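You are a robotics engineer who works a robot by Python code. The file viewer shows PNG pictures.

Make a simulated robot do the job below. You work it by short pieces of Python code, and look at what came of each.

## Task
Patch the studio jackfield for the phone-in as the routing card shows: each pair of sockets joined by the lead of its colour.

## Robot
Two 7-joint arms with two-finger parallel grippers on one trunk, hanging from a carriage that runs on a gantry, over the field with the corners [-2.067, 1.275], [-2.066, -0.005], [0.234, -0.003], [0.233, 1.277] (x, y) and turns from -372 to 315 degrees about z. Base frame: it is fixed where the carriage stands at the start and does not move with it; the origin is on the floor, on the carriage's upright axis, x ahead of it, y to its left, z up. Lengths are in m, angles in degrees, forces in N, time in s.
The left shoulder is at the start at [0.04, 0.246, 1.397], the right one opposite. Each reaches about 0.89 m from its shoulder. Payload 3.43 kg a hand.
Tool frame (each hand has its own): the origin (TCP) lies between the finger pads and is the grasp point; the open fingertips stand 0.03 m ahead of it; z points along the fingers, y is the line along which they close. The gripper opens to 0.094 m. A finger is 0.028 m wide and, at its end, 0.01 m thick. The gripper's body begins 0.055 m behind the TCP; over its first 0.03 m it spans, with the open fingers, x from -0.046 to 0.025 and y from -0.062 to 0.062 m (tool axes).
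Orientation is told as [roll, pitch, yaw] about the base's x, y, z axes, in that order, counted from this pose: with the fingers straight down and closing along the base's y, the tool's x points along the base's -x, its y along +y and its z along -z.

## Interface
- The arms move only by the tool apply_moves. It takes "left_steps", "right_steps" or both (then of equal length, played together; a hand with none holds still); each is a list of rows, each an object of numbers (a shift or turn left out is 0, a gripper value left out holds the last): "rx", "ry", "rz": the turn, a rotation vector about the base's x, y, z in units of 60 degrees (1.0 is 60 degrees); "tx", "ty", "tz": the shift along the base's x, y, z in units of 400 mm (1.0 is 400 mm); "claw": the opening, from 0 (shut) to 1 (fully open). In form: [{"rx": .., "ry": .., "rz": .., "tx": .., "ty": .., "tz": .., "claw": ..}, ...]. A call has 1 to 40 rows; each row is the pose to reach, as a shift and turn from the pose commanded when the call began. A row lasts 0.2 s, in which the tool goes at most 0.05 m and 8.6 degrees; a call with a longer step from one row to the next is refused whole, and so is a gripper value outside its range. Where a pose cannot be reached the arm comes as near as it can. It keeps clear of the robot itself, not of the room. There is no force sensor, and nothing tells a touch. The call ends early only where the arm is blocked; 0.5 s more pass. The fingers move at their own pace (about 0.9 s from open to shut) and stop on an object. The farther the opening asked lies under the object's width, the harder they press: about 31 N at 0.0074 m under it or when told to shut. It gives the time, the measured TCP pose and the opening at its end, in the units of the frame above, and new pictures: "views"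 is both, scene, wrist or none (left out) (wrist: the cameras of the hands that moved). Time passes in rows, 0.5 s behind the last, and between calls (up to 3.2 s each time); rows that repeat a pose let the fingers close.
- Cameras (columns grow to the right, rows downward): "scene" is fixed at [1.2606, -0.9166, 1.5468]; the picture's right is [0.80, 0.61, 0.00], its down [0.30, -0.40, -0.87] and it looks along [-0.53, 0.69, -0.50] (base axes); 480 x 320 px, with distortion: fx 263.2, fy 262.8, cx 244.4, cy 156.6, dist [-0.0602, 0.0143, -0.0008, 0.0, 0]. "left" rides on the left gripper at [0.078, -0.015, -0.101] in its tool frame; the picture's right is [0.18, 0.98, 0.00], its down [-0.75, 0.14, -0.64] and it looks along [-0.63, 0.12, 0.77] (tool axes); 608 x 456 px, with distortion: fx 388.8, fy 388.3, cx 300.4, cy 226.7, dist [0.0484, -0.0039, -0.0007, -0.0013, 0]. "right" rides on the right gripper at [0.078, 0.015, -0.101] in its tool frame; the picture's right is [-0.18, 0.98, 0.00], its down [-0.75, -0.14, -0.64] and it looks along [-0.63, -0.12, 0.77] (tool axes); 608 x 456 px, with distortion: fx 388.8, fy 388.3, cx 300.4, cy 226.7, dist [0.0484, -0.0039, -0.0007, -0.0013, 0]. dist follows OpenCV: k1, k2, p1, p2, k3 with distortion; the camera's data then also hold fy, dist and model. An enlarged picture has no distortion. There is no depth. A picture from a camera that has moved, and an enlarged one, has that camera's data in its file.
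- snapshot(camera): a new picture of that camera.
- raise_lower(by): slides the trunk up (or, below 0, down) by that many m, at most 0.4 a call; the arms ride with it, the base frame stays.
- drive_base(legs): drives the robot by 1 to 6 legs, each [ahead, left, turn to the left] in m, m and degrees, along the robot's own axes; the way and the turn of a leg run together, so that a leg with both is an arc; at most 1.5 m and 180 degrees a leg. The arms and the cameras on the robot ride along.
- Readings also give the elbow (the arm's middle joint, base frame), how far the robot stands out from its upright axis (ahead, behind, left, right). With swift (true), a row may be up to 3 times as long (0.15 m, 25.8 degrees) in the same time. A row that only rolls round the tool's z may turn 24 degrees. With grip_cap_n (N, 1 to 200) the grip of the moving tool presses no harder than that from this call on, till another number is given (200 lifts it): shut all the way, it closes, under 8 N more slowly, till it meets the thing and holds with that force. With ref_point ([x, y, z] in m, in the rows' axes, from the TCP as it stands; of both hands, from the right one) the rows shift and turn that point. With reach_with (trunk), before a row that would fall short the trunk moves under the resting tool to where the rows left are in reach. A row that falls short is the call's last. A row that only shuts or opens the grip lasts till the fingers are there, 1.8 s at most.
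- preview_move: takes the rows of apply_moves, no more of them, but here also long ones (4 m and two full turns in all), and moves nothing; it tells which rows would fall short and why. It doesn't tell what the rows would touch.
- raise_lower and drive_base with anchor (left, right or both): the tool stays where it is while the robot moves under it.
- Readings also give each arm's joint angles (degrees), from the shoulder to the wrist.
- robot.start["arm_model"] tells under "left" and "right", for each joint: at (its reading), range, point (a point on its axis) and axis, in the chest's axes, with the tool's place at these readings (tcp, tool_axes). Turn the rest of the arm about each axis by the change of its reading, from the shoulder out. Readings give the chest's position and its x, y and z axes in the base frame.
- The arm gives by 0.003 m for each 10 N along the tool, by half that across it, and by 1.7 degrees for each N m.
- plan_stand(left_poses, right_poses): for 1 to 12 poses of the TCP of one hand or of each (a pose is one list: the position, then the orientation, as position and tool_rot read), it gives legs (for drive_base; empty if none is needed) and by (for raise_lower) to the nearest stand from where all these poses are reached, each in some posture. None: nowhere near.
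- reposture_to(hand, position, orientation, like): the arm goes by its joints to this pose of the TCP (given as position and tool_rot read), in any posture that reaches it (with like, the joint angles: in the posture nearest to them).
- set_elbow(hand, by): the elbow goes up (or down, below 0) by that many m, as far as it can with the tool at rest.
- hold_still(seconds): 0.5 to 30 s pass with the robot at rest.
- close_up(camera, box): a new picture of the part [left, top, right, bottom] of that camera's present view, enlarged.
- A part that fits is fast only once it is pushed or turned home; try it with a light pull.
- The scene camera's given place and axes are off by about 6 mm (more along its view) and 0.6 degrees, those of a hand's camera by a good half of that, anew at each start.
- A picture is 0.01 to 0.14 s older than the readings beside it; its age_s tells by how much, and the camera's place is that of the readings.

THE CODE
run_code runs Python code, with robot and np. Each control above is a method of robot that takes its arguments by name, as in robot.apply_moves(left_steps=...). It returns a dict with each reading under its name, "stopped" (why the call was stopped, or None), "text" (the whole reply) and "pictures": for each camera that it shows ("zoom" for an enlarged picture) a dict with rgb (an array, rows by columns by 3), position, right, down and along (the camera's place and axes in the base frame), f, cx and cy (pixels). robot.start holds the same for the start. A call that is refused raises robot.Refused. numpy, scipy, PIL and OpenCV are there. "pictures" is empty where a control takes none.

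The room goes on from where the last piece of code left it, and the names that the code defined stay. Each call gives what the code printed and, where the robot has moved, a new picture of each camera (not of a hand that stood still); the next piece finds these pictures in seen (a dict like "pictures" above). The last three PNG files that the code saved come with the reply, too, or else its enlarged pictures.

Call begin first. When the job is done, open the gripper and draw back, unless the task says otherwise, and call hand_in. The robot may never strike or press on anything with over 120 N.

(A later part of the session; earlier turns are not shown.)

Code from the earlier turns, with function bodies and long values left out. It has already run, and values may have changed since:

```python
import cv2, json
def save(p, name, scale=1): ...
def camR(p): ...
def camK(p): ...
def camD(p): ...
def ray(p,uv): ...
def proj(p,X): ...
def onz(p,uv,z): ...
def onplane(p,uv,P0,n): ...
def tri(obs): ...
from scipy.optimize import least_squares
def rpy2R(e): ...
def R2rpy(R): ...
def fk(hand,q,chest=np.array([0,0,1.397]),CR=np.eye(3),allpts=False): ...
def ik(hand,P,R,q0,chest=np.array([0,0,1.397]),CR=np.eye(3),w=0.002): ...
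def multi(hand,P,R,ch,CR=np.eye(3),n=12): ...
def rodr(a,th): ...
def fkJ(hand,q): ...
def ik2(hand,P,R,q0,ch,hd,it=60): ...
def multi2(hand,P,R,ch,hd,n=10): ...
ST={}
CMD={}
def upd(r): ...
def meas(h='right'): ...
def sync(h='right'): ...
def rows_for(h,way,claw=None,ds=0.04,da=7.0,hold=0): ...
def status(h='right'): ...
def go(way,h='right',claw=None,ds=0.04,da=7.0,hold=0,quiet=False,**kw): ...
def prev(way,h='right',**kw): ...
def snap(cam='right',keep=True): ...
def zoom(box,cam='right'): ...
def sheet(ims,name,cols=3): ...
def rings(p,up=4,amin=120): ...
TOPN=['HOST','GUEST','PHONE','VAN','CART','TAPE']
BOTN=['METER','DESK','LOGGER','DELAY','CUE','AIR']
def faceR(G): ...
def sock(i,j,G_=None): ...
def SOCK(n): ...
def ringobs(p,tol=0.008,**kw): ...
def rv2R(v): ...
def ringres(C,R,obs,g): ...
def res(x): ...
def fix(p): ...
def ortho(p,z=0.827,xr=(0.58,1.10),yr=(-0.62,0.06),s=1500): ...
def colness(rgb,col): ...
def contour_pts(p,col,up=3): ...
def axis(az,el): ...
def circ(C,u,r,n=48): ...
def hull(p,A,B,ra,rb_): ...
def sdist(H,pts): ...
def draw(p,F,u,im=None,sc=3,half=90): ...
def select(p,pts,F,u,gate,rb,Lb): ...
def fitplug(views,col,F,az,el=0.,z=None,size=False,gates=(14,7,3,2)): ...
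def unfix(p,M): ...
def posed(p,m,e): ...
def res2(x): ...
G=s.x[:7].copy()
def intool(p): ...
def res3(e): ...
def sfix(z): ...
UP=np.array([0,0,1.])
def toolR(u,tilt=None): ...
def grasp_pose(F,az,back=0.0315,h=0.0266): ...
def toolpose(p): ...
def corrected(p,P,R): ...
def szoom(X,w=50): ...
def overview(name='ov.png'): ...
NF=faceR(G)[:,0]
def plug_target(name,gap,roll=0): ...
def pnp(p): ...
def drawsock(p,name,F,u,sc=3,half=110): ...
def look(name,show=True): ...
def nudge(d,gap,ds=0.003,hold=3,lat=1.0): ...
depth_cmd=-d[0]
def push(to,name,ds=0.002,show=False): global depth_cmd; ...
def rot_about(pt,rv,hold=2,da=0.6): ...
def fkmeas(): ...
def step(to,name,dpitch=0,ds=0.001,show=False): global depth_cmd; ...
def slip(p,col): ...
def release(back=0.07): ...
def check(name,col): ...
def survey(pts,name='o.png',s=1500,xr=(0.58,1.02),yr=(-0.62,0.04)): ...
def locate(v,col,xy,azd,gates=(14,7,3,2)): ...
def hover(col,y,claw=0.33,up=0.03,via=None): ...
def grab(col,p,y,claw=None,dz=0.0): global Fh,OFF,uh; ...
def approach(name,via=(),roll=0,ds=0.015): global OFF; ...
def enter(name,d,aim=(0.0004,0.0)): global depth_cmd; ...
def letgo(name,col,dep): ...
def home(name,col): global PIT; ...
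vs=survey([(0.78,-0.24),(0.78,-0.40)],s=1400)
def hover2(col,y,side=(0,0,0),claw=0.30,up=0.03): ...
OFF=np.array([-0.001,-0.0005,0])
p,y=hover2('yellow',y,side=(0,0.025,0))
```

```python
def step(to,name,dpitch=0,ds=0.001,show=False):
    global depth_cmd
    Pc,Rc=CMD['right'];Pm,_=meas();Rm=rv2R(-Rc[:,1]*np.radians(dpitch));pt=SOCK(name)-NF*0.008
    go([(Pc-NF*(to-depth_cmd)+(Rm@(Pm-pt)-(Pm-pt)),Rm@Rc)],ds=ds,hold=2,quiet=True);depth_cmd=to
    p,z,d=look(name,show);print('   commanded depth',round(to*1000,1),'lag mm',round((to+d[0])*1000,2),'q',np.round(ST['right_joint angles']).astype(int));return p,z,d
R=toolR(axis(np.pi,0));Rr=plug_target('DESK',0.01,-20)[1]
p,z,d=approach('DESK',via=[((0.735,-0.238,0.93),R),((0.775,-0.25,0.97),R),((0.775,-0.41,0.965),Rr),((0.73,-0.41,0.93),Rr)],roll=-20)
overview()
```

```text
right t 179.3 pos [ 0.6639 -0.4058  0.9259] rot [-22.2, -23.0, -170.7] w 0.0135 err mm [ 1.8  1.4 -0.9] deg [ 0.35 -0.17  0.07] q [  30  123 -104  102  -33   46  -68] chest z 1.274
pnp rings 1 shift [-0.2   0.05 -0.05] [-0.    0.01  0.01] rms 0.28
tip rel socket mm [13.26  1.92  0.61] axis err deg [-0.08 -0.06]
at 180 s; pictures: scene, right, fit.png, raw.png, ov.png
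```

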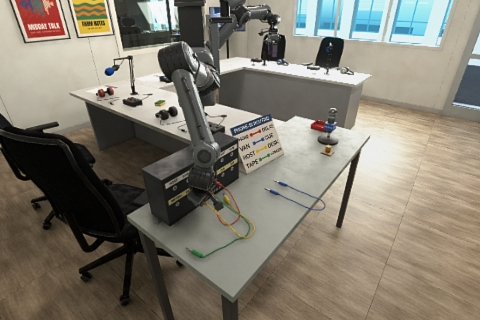

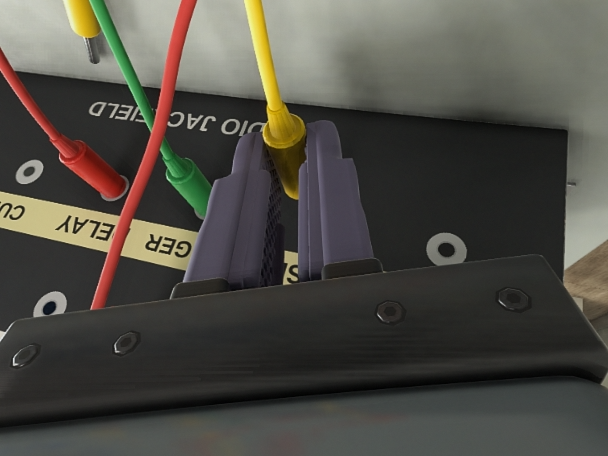

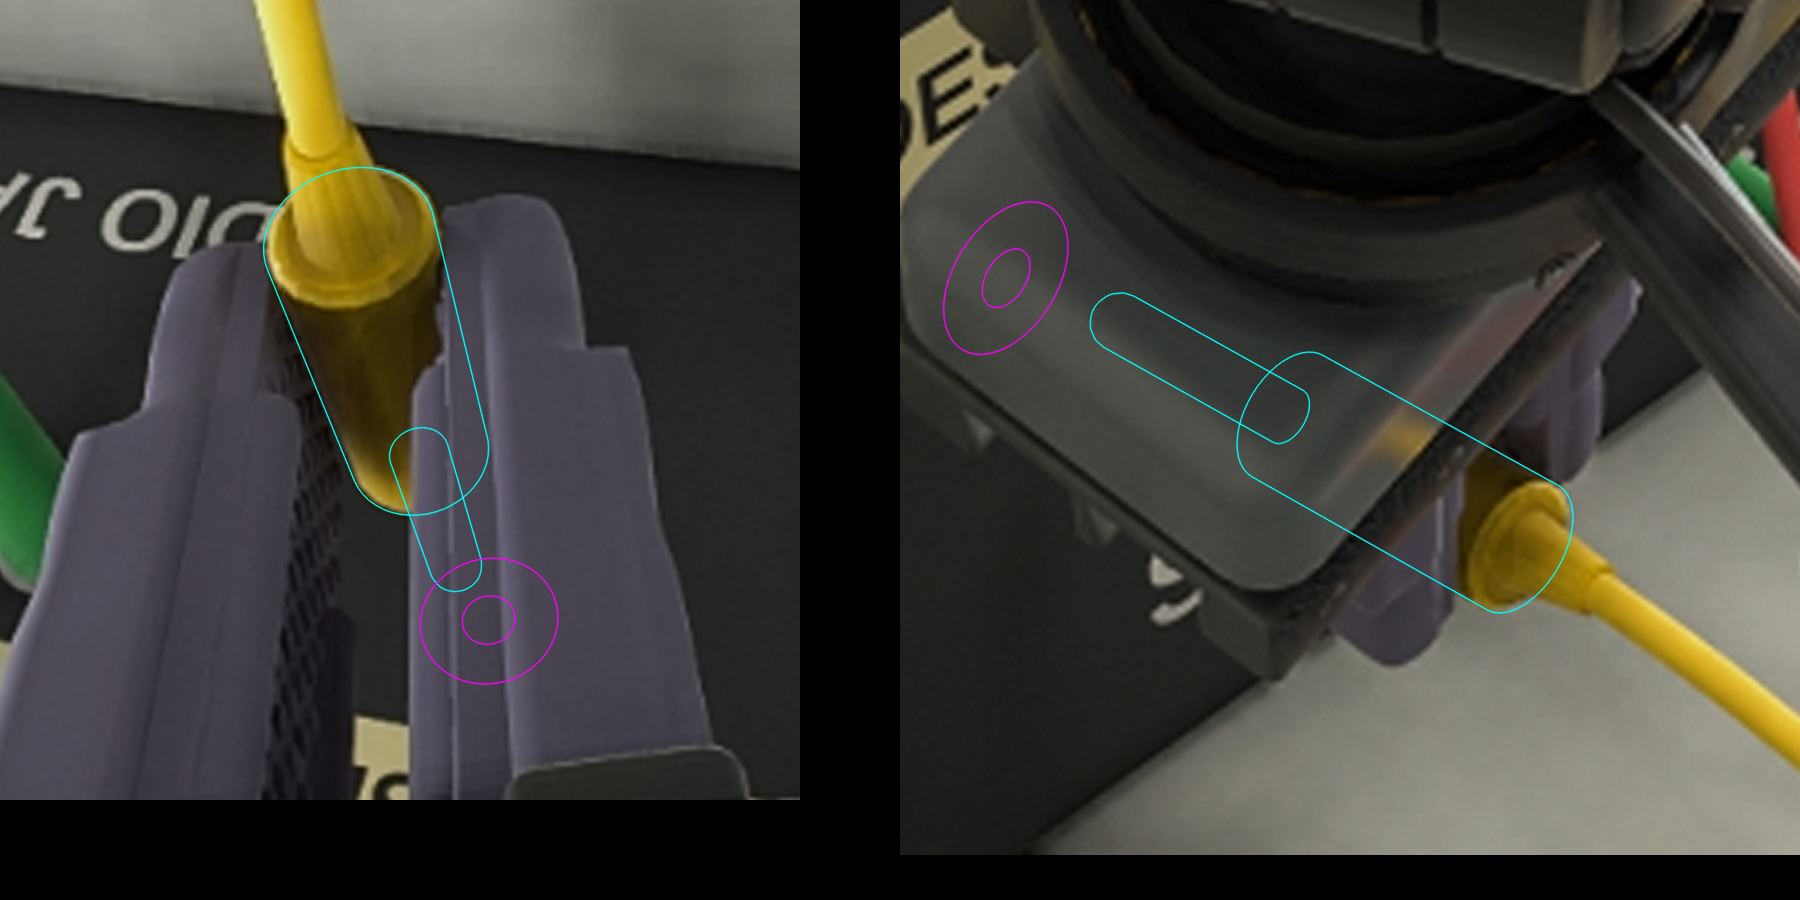

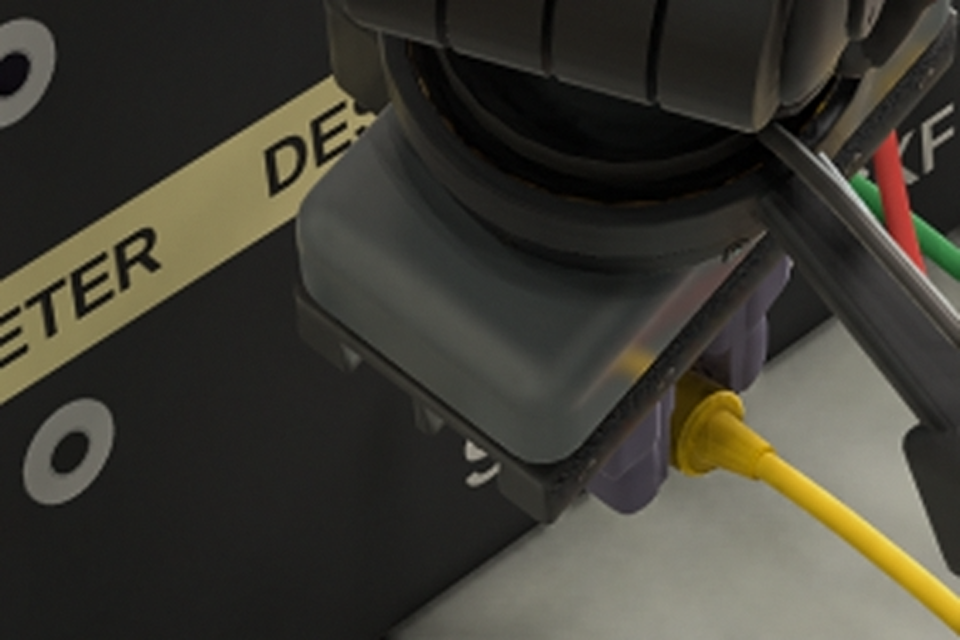

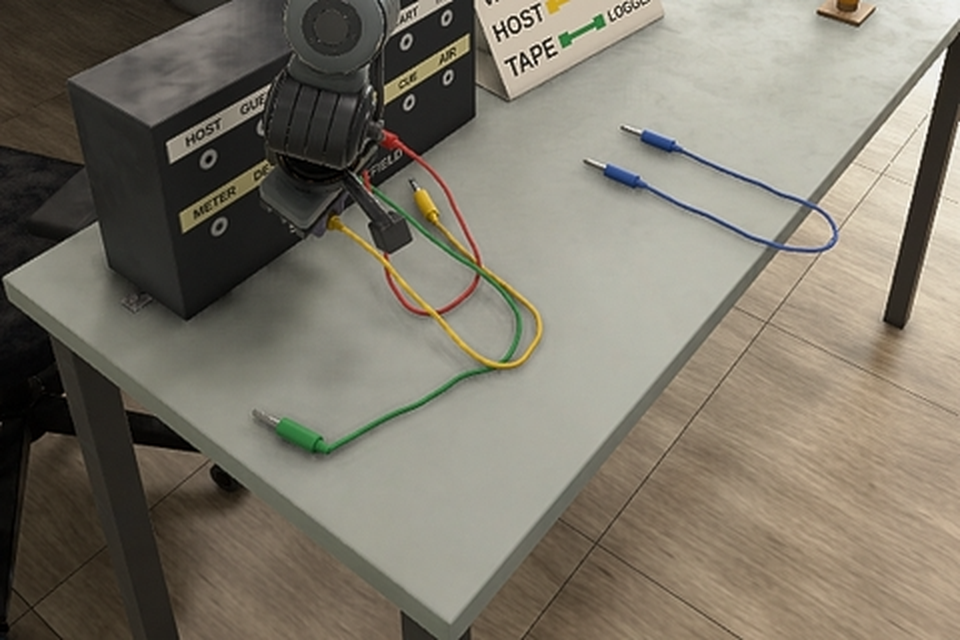

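```python
from scipy.ndimage import map_coordinates
def ringedges(p,q):
    """edge points of all (also partly hidden) rings, predicted by the camera q"""
    im=cv2.GaussianBlur(p['rgb'].astype(np.float32),(0,0),0.5);mn=im.min(2);mx=im.max(2);out=[];h,w=mn.shape
    rr=np.linspace(0.0066,0.0120,28)
    for i in range(6):
        for j in range(2):
            S=sock(i,j);pts=[]
            if (S-q['position'])@q['along']<0.05: continue
            c0=proj(q,S)[0]
            if not(-20<c0[0]<w+20 and -20<c0[1]<h+20): continue
            for a in circ(np.zeros(3),NF,1.0,24):
                uv=proj(q,S+np.outer(rr,a))
                if uv.min()<2 or uv[:,0].max()>w-3 or uv[:,1].max()>h-3: continue
                g=map_coordinates(mn,[uv[:,1],uv[:,0]],order=1);g2=map_coordinates(mx,[uv[:,1],uv[:,0]],order=1)
                hi,lo=g[:3].mean(),g[-3:].mean()
                if hi<95 or (g2-g)[:3].mean()>22 or g2[-3:].mean()>62 or (g2-g)[-3:].mean()>9: continue
                th=(hi+lo)/2*0.95;k=np.argmax(g<th)
                if k<3 or k>24 or (g[k:]>th).any(): continue
                t=(g[k-1]-th)/(g[k-1]-g[k]);pts.append(uv[k-1]+t*(uv[k]-uv[k-1]))
            if len(pts)>=7: out.append((i,j,cv2.undistortPoints(np.array(pts)[:,None],camK(p),camD(p))[:,0]))
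    return out
def pnp(p):
    q=p;e=np.zeros(6);whole=ringobs(p,tol=0.006)
    def solve(ob,e):
        def f(e):
            q=posed(p,np.zeros(6),e);return np.r_[e[:3]/0.001,e[3:]/np.radians(0.1),ringres(q['position'],camR(q),ob,G)/0.45]
        return least_squares(f,e,x_scale=0.001,loss='soft_l1',f_scale=2)
    if whole: e=solve(whole,e).x
    for it in range(2):
        ob=ringedges(p,posed(p,np.zeros(6),e))
        if not ob: print('no rings');return p,0
        s=solve(ob,e);e=s.x
    print('pnp',[((BOTN,TOPN)[j][i],len(c)) for i,j,c in ob],'shift',(e[:3]*1000).round(1),'rms',np.sqrt(np.mean(s.fun[6:]**2)).round(2))
    return posed(p,np.zeros(6),e),len(ob)
p,z,d=look('DESK',False)
z=szoom([0.72,-0.29,0.84],60);save(z,'raw.png',2)
```

```text
pnp [('METER', 24), ('VAN', 15), ('CUE', 24)] shift [-1.  -0.1  0.5] rms 1.8
tip rel socket mm [12.77  2.04  0.75] axis err deg [ 0.04 -0.18]
at 180 s; pictures: raw.png
```

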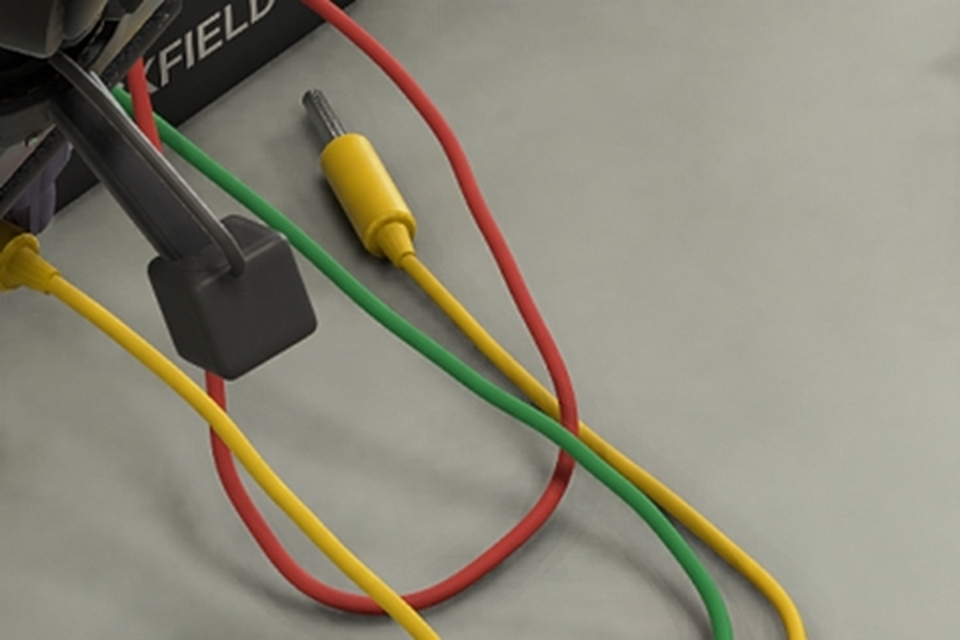

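```python
def pnp(p):
    e=np.zeros(7);whole=ringobs(p,tol=0.006)
    def solve(ob,e):
        def f(e):
            q=posed(p,np.zeros(6),e[:6]);g=G.copy();g[6]+=e[6]
            return np.r_[e[:3]/0.001,e[3:6]/np.radians(0.1),e[6]/0.0005,ringres(q['position'],camR(q),ob,g)/0.45]
        return least_squares(f,e,x_scale=0.001,loss='soft_l1',f_scale=2)
    if whole: e=solve(whole,e).x
    for it in range(2):
        ob=ringedges(p,posed(p,np.zeros(6),e[:6]))
        if not ob: print('no rings');return p,0
        s=solve(ob,e);e=s.x
    print('pnp',[((BOTN,TOPN)[j][i],len(c)) for i,j,c in ob],'shift',(e[:3]*1000).round(1),'dr',round(e[6]*1000,2),'rms',np.sqrt(np.mean(s.fun[7:]**2)).round(2))
    return posed(p,np.zeros(6),e[:6]),len(ob)
p,z,d=look('DESK',False)
Pc,Rc=CMD['right'];r=prev([(Pc-NF*0.055,Rc)],ds=0.01)
if 'every row' in r['text']:
    p,z,d=enter('DESK',d,(0.0004,0.0));print('slip',slip(p,'yellow'))
```

```text
pnp [('METER', 24), ('VAN', 15), ('CUE', 24)] shift [-1.1 -0.2  0.5] dr -0.06 rms 1.7
tip rel socket mm [12.74  2.01  0.76] axis err deg [ 0.05 -0.18]
6 every row is in reach
right t 181.3 pos [ 0.6508 -0.4086  0.9259] rot [-22.2, -23.2, -170.8] w 0.0135 err mm [ 0.4  0.3 -0.2] deg [ 0.32  0.03 -0.03] q [  30  124 -106  104  -32   45  -68] chest z 1.274
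pnp [('METER', 24), ('VAN', 24), ('CUE', 15)] shift [-0.5  0.1  0.5] dr -0.01 rms 0.61
tip rel socket mm [ 0.64 -0.17  0.25] axis err deg [ 0.07 -0.14]
right t 183.0 pos [ 0.6433 -0.4074  0.9237] rot [-22.3, -23.1, -170.6] w 0.0135 err mm [ 1.6  1.2 -2.2] deg [ 0.43 -0.06  0.13] q [  30  125 -106  105  -31   44  -68] chest z 1.274
pnp [('METER', 24), ('VAN', 14), ('CUE', 10)] shift [-0.   0.1  0.5] dr 0.01 rms 0.22
tip rel socket mm [-7.35  0.39  0.36] axis err deg [ 0.03 -0.15]
slip -0.19247740566655339
at 183 s; pictures: scene, right, fit.png, raw.png
```

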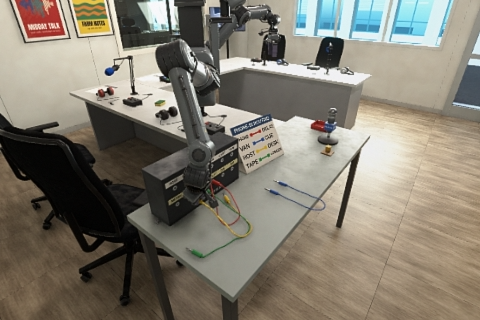

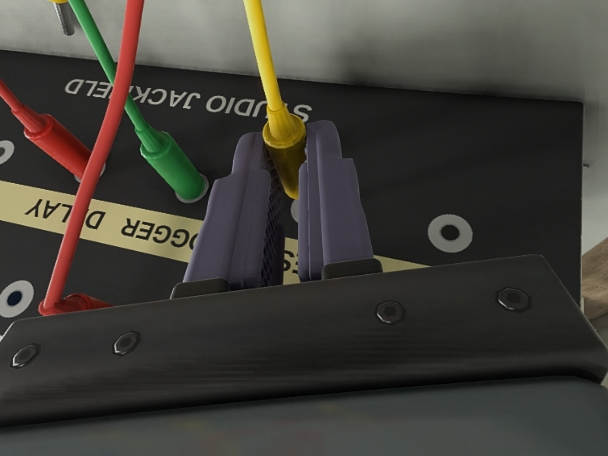

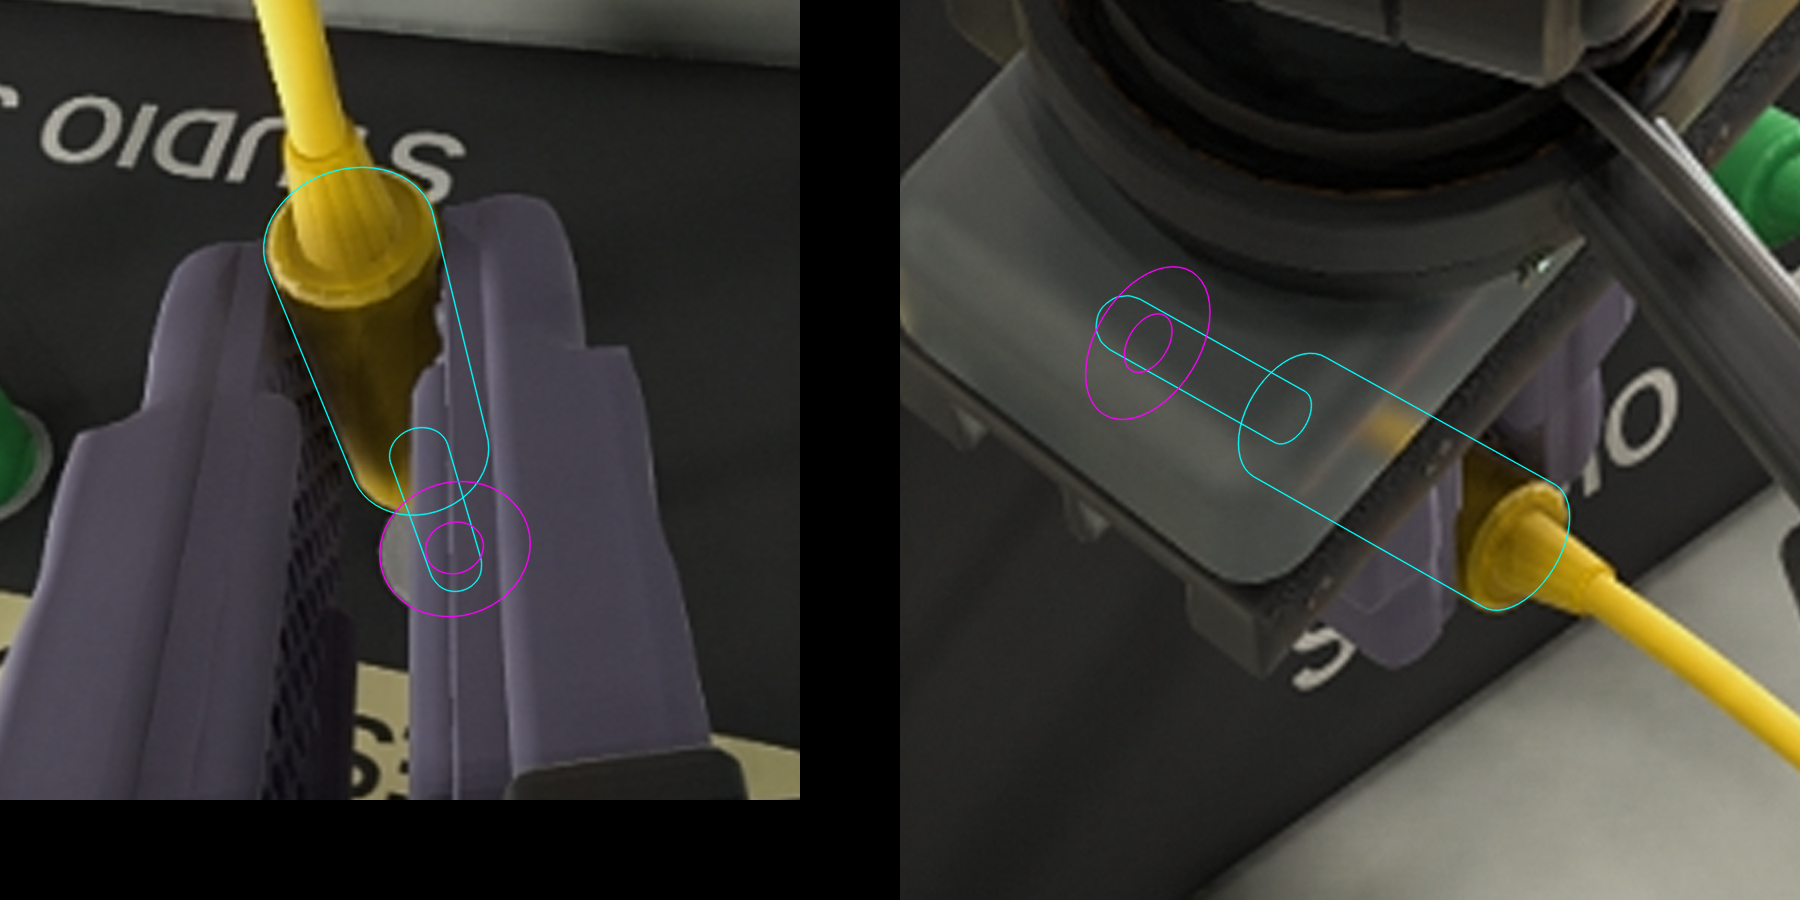

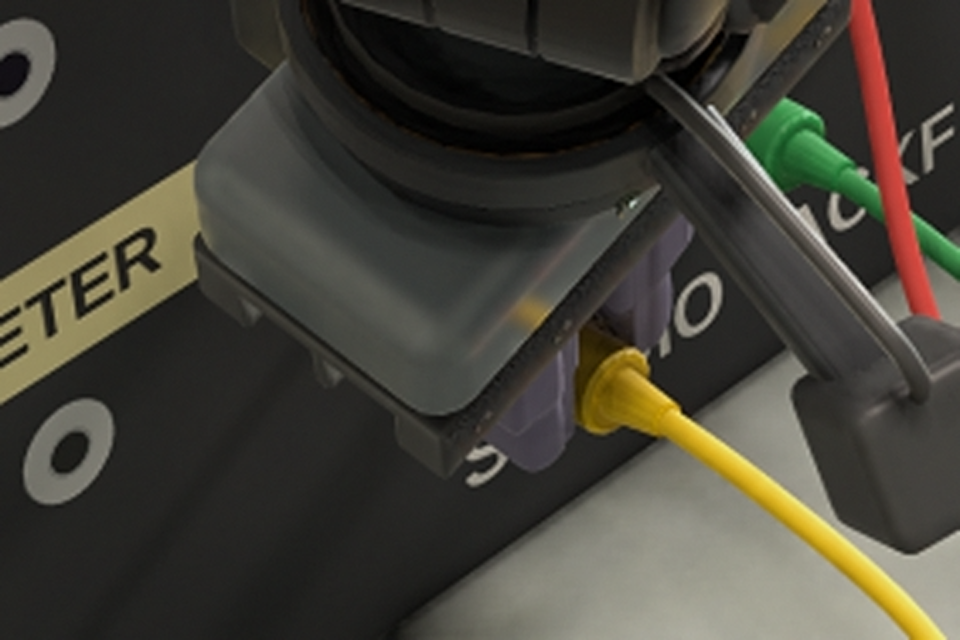

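```python
dep=home('DESK','yellow');print(dep)
if dep: letgo('DESK','yellow',dep)
```

```text
pnp [('METER', 24), ('VAN', 7)] shift [-0.2 -0.2  1.5] dr 0.02 rms 0.23
tip rel socket mm [-15.21   0.21   0.35] axis err deg [-0.09 -0.33]
   commanded depth 17.0 lag mm 1.79 q [  31  125 -108  106  -30   43  -68]
   slip -0.49
pnp [('METER', 24)] shift [-0.4 -0.5  1. ] dr 0.01 rms 0.27
tip rel socket mm [-19.35   0.24   0.49] axis err deg [-0.02 -0.09]
   commanded depth 26.0 lag mm 6.65 q [  30  126 -108  107  -30   43  -68]
   slip -0.38
pnp [('METER', 24)] shift [-0.2  0.9  0.1] dr 0.03 rms 0.28
tip rel socket mm [-27.25   0.25   0.6 ] axis err deg [-0.11  0.1 ]
   commanded depth 33.0 lag mm 5.75 q [  30  126 -109  108  -30   42  -69]
   slip -0.68
pnp [('METER', 24)] shift [-0.1  0.2  0.1] dr -0.04 rms 0.24
tip rel socket mm [-30.72   0.09  -0.06] axis err deg [-0.15 -0.1 ]
   commanded depth 37.0 lag mm 6.28 q [  30  126 -109  108  -29   42  -69]
   slip -0.76
pnp [('METER', 24)] shift [ 0.2  0.3 -0.4] dr -0.06 rms 0.29
tip rel socket mm [-30.95   0.12  -0.16] axis err deg [-0.02 -0.  ]
   commanded depth 39.5 lag mm 8.55 q [  30  126 -110  108  -29   42  -69]
   slip -0.78
0.030954253377571517
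pnp [('METER', 24)] shift [-0.2 -0.4  0.5] dr -0.07 rms 0.23
tip rel socket mm [-31.13   0.08  -0.38] axis err deg [-0.06  0.18]
   commanded depth 28.2 lag mm -2.98 q [  30  126 -109  108  -30   43  -69]
pnp [('METER', 24)] shift [-0.2  0.1  0.3] dr 0.02 rms 0.23
tip rel socket mm [-29.61   0.28   0.54] axis err deg [-0.08  0.15]
   commanded depth 31.3 lag mm 1.65 q [  30  126 -109  108  -29   42  -69]
right t 196.2 pos [ 0.678  -0.4268  0.9843] rot [-22.0, -23.4, -170.7] w 0.0307 err mm [ 0.1  3.3 -1. ] deg [0.11 0.2  0.14] q [ 24 129 -98 100 -37  54 -72] chest z 1.2707
DESK shoulder stands off the face by mm 0.27 189
at 196 s; pictures: scene, right, fit.png, raw.png, ov.png
```

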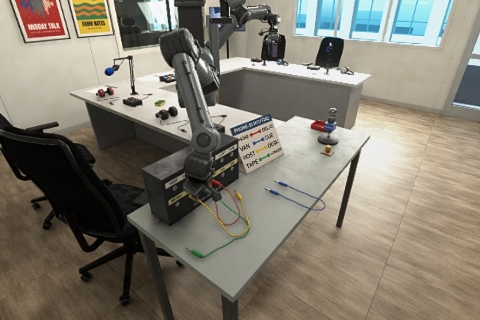

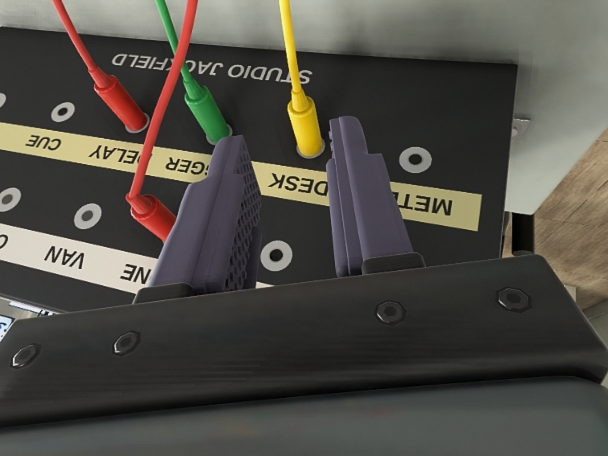

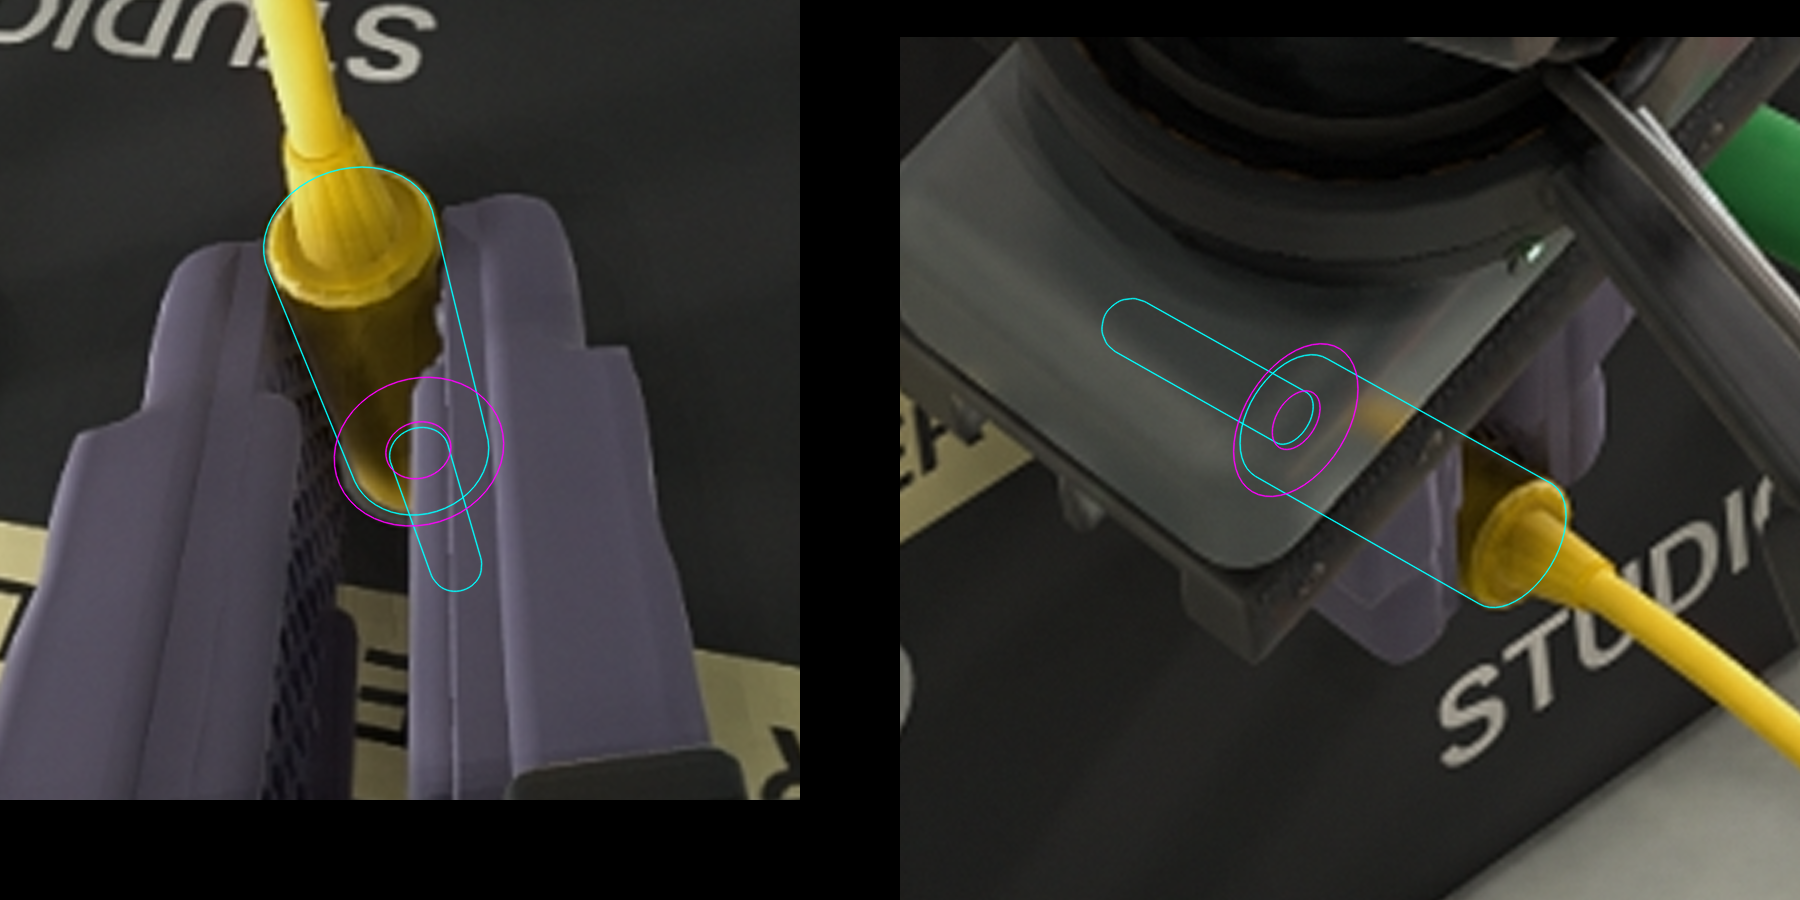

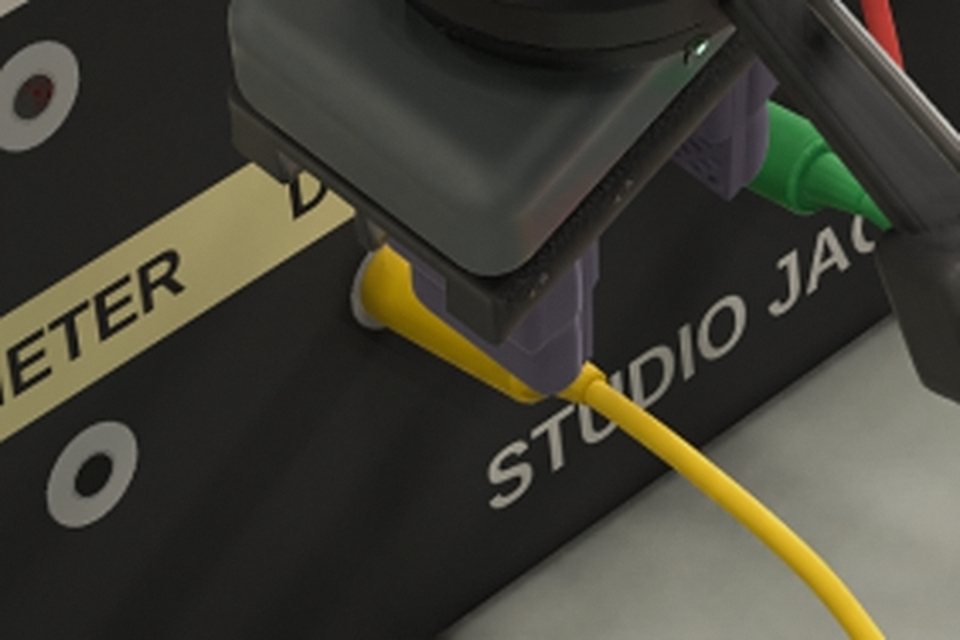

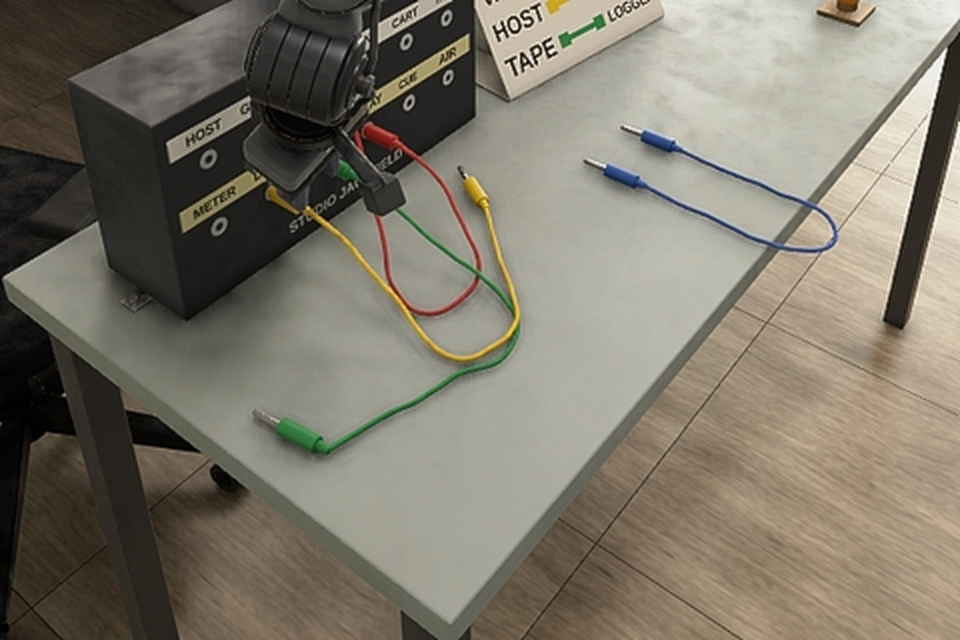

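```python
Pc,Rc=CMD['right'];go([((0.74,-0.42,1.04),(0,-15,180))],quiet=True)
vs=survey([(0.77,-0.23)],s=1800,xr=(0.58,0.92),yr=(-0.58,-0.05));status()
```

```text
right t 199.2 pos [ 0.7697 -0.2304  1.0606] rot [-0.3, 5.0, 179.9] w 0.094 err mm [-0.3 -0.4  0.6] deg [ 0.3  -0.   -0.07] q [ 34 137 -59 134 -52  13 -27] chest z 1.2723
at 199 s; pictures: scene, right, o.png
```

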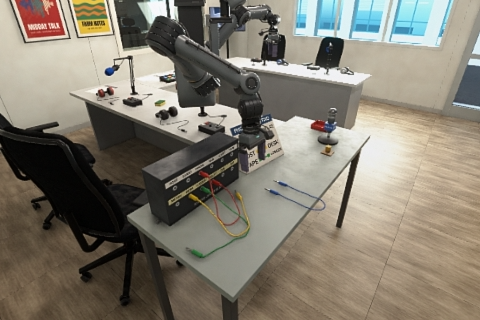

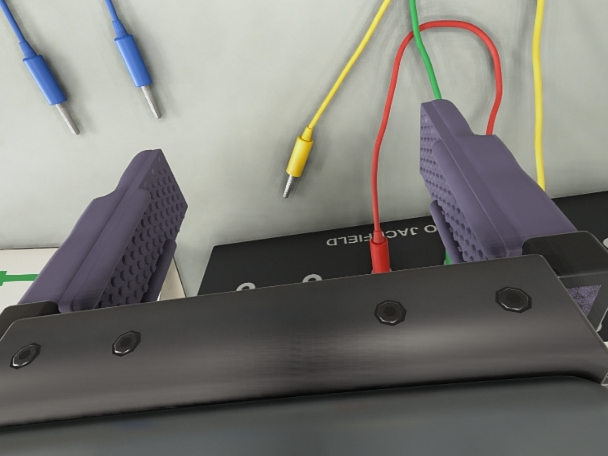

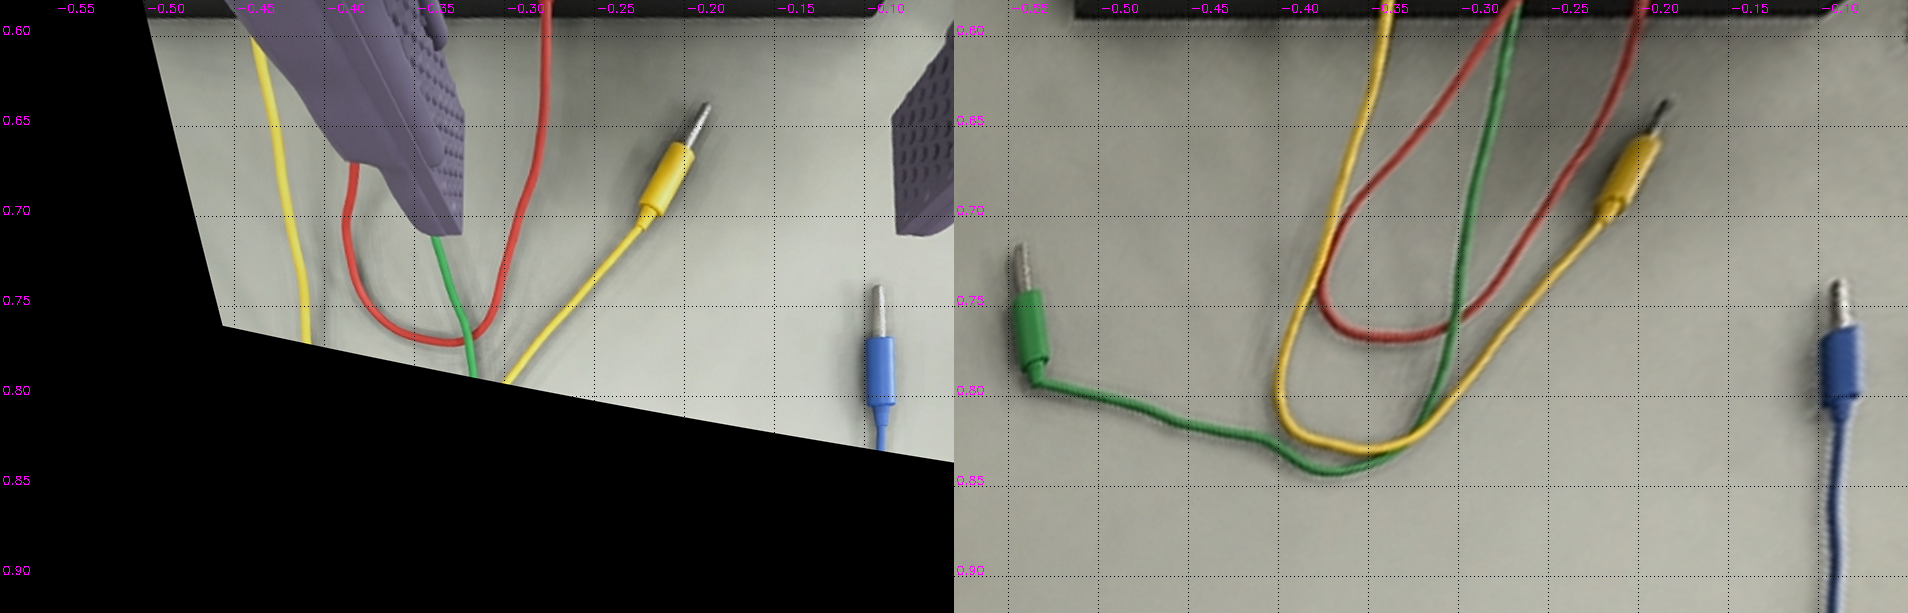

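```python
OFF=np.array([-0.0005,-0.001,0])
y=locate(vs[0],'yellow',(0.663,-0.2005),151)
p,y=hover2('yellow',y,claw=0.32)
```

```text
plug yellow [ 0.6653 -0.2018] az 151.1 rms 0.44 [132]
right t 203.5 pos [ 0.6908 -0.2171  0.8841] rot [-0.1, -24.9, 151.0] w 0.0306 err mm [-1.5  1.  -1.5] deg [ 0.03 -0.13 -0.15] q [ 29 112 -82 119 -40  21  -7] chest z 1.2723
plug yellow [ 0.6663 -0.2011] az 149.7 rms 0.5 [189]
at 204 s; pictures: scene, right, fit.png
```

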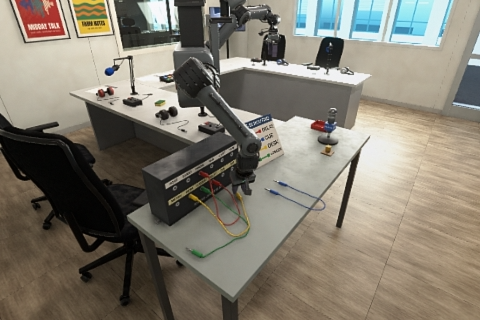

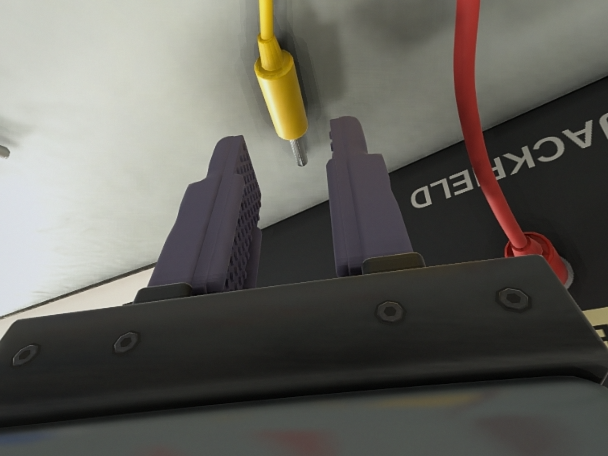

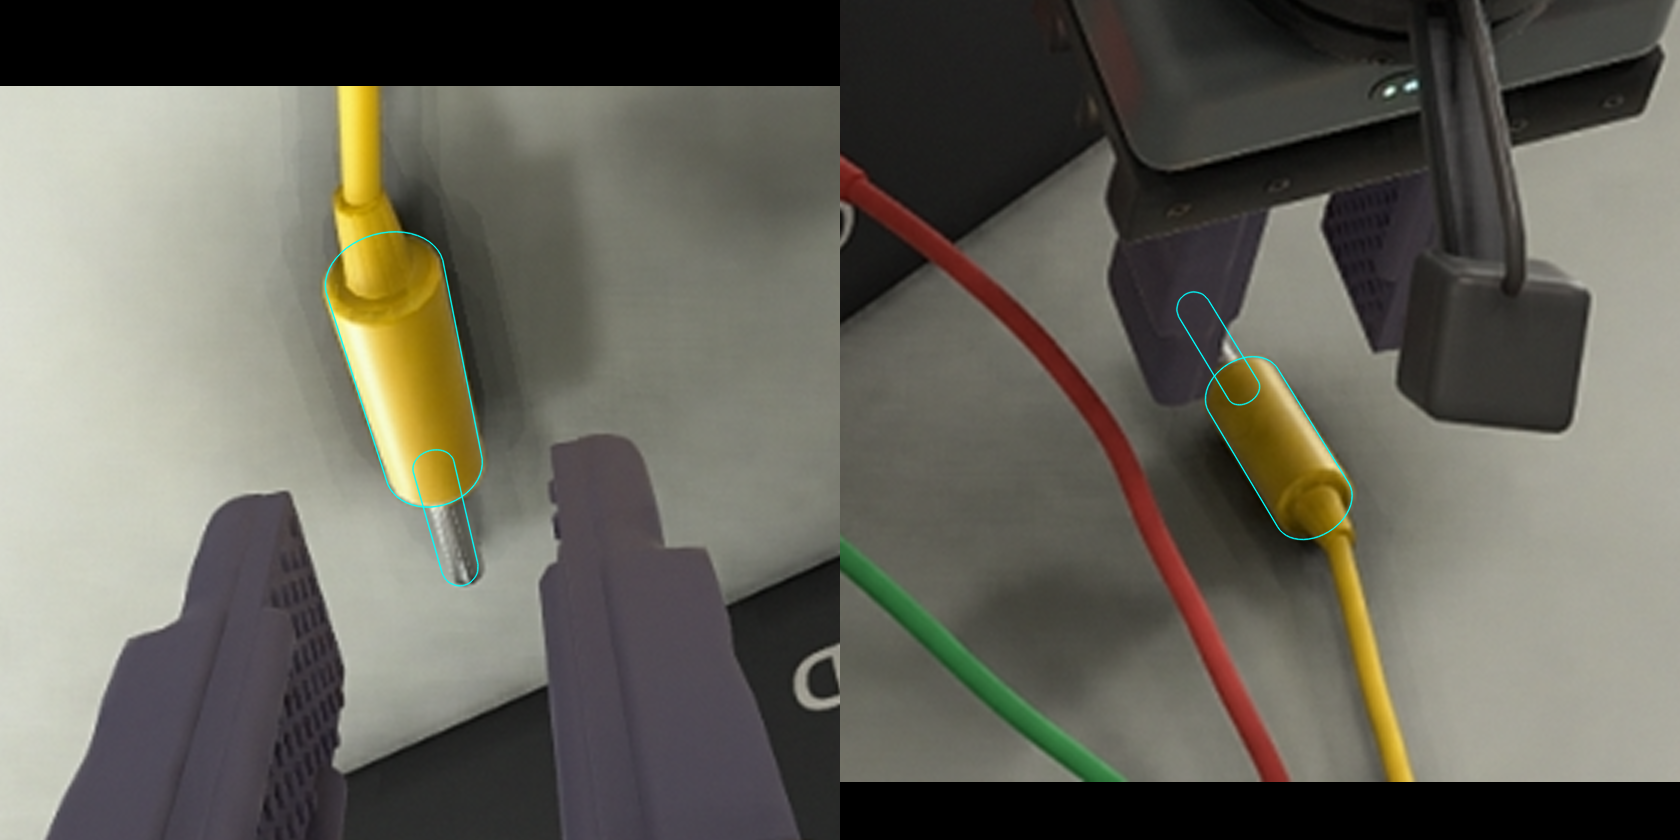

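```python
grab('yellow',p,y)
```

```text
plug yellow [ 0.6648 -0.2004] az 151.4 rms 0.77 [188]
plug yellow [ 0.6656 -0.2019] az 151.2 rms 0.98 [238]
left to go mm [-0.2 -0.3  1. ]
right t 207.9 pos [ 0.694  -0.2174  0.8538] rot [-0.1, -24.9, 149.8] w 0.0134 err mm [ 0.5  0.6 -1.5] deg [ 0.03 -0.13  0.08] q [ 28 108 -84 115 -37  20  -6] chest z 1.2723
Fh [-0.0178  0.      0.0365] uh [-0.9074  0.      0.4203] slip 0.690484812605516 w 0.0134
at 209 s; pictures: scene, right, fit.png
```

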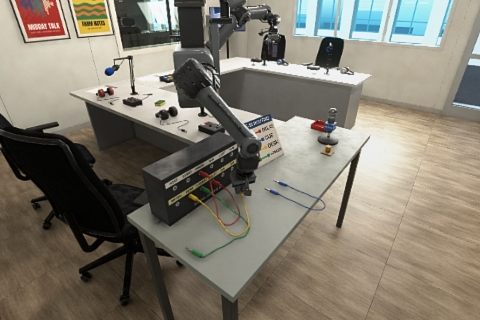

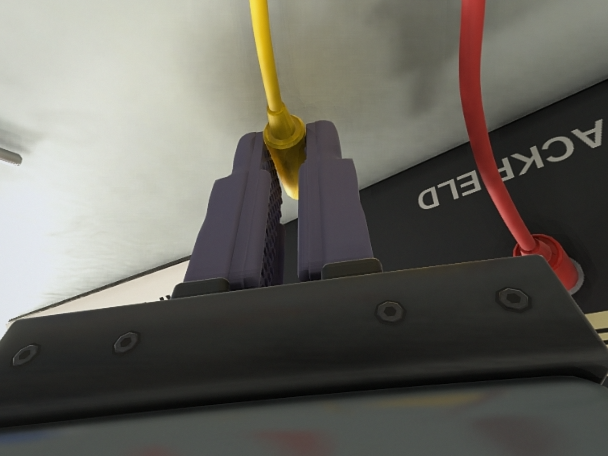

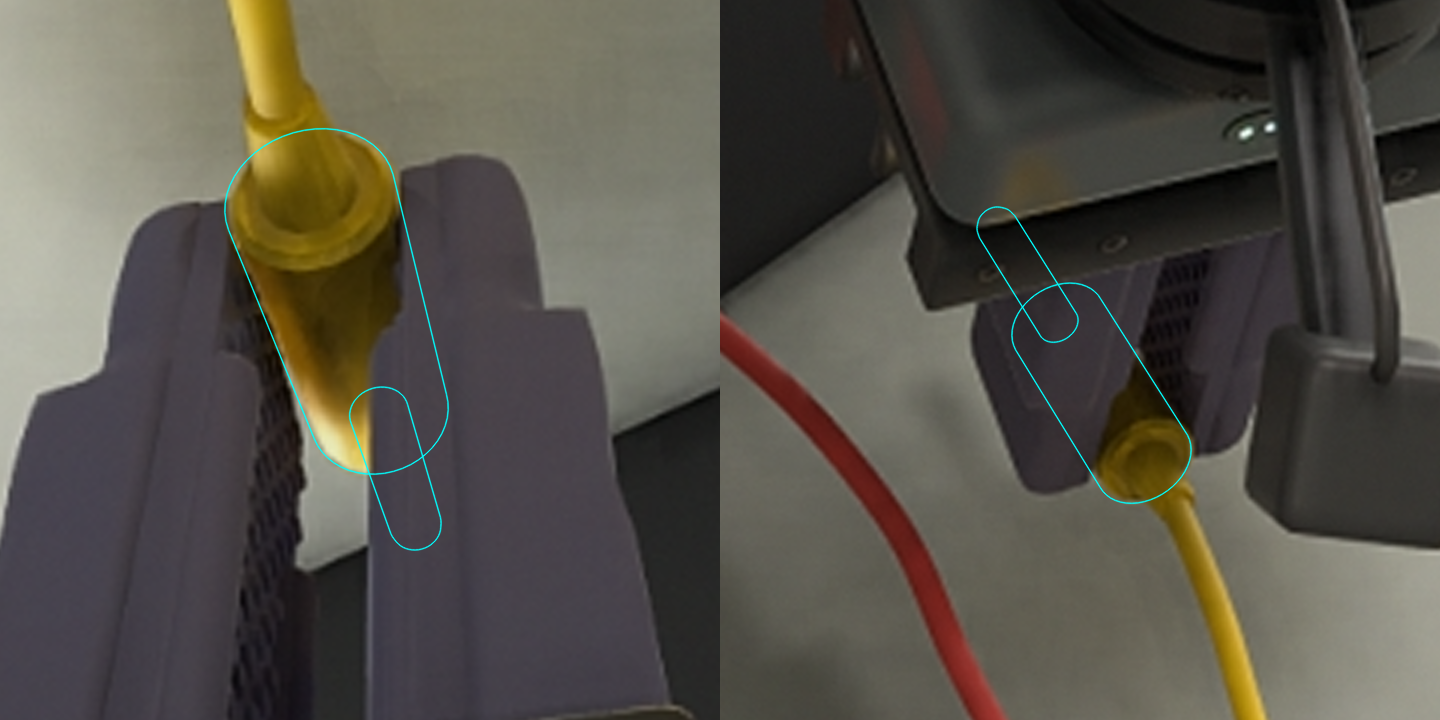

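```python
R=toolR(axis(np.pi,0))
p,z,d=approach('HOST',via=[((0.73,-0.215,0.97),toolR(axis(np.radians(165),0))),((0.765,-0.27,1.05),R),((0.765,-0.46,1.05),R),((0.72,-0.463,1.005),R)])
overview()
```

```text
right t 217.5 pos [ 0.6608 -0.4628  1.0016] rot [0.0, -24.9, 180.1] w 0.0134 err mm [-0.6  1.1 -1.5] deg [-0.    0.05 -0.01] q [ 25 134 -94 107 -49  36 -67] chest z 1.2713
pnp [('METER', 12), ('GUEST', 11)] shift [ 0.4 -0.2  0.2] dr -0.03 rms 0.18
tip rel socket mm [10.65  0.32 -0.92] axis err deg [0.17 0.07]
at 218 s; pictures: scene, right, fit.png, raw.png, ov.png
```

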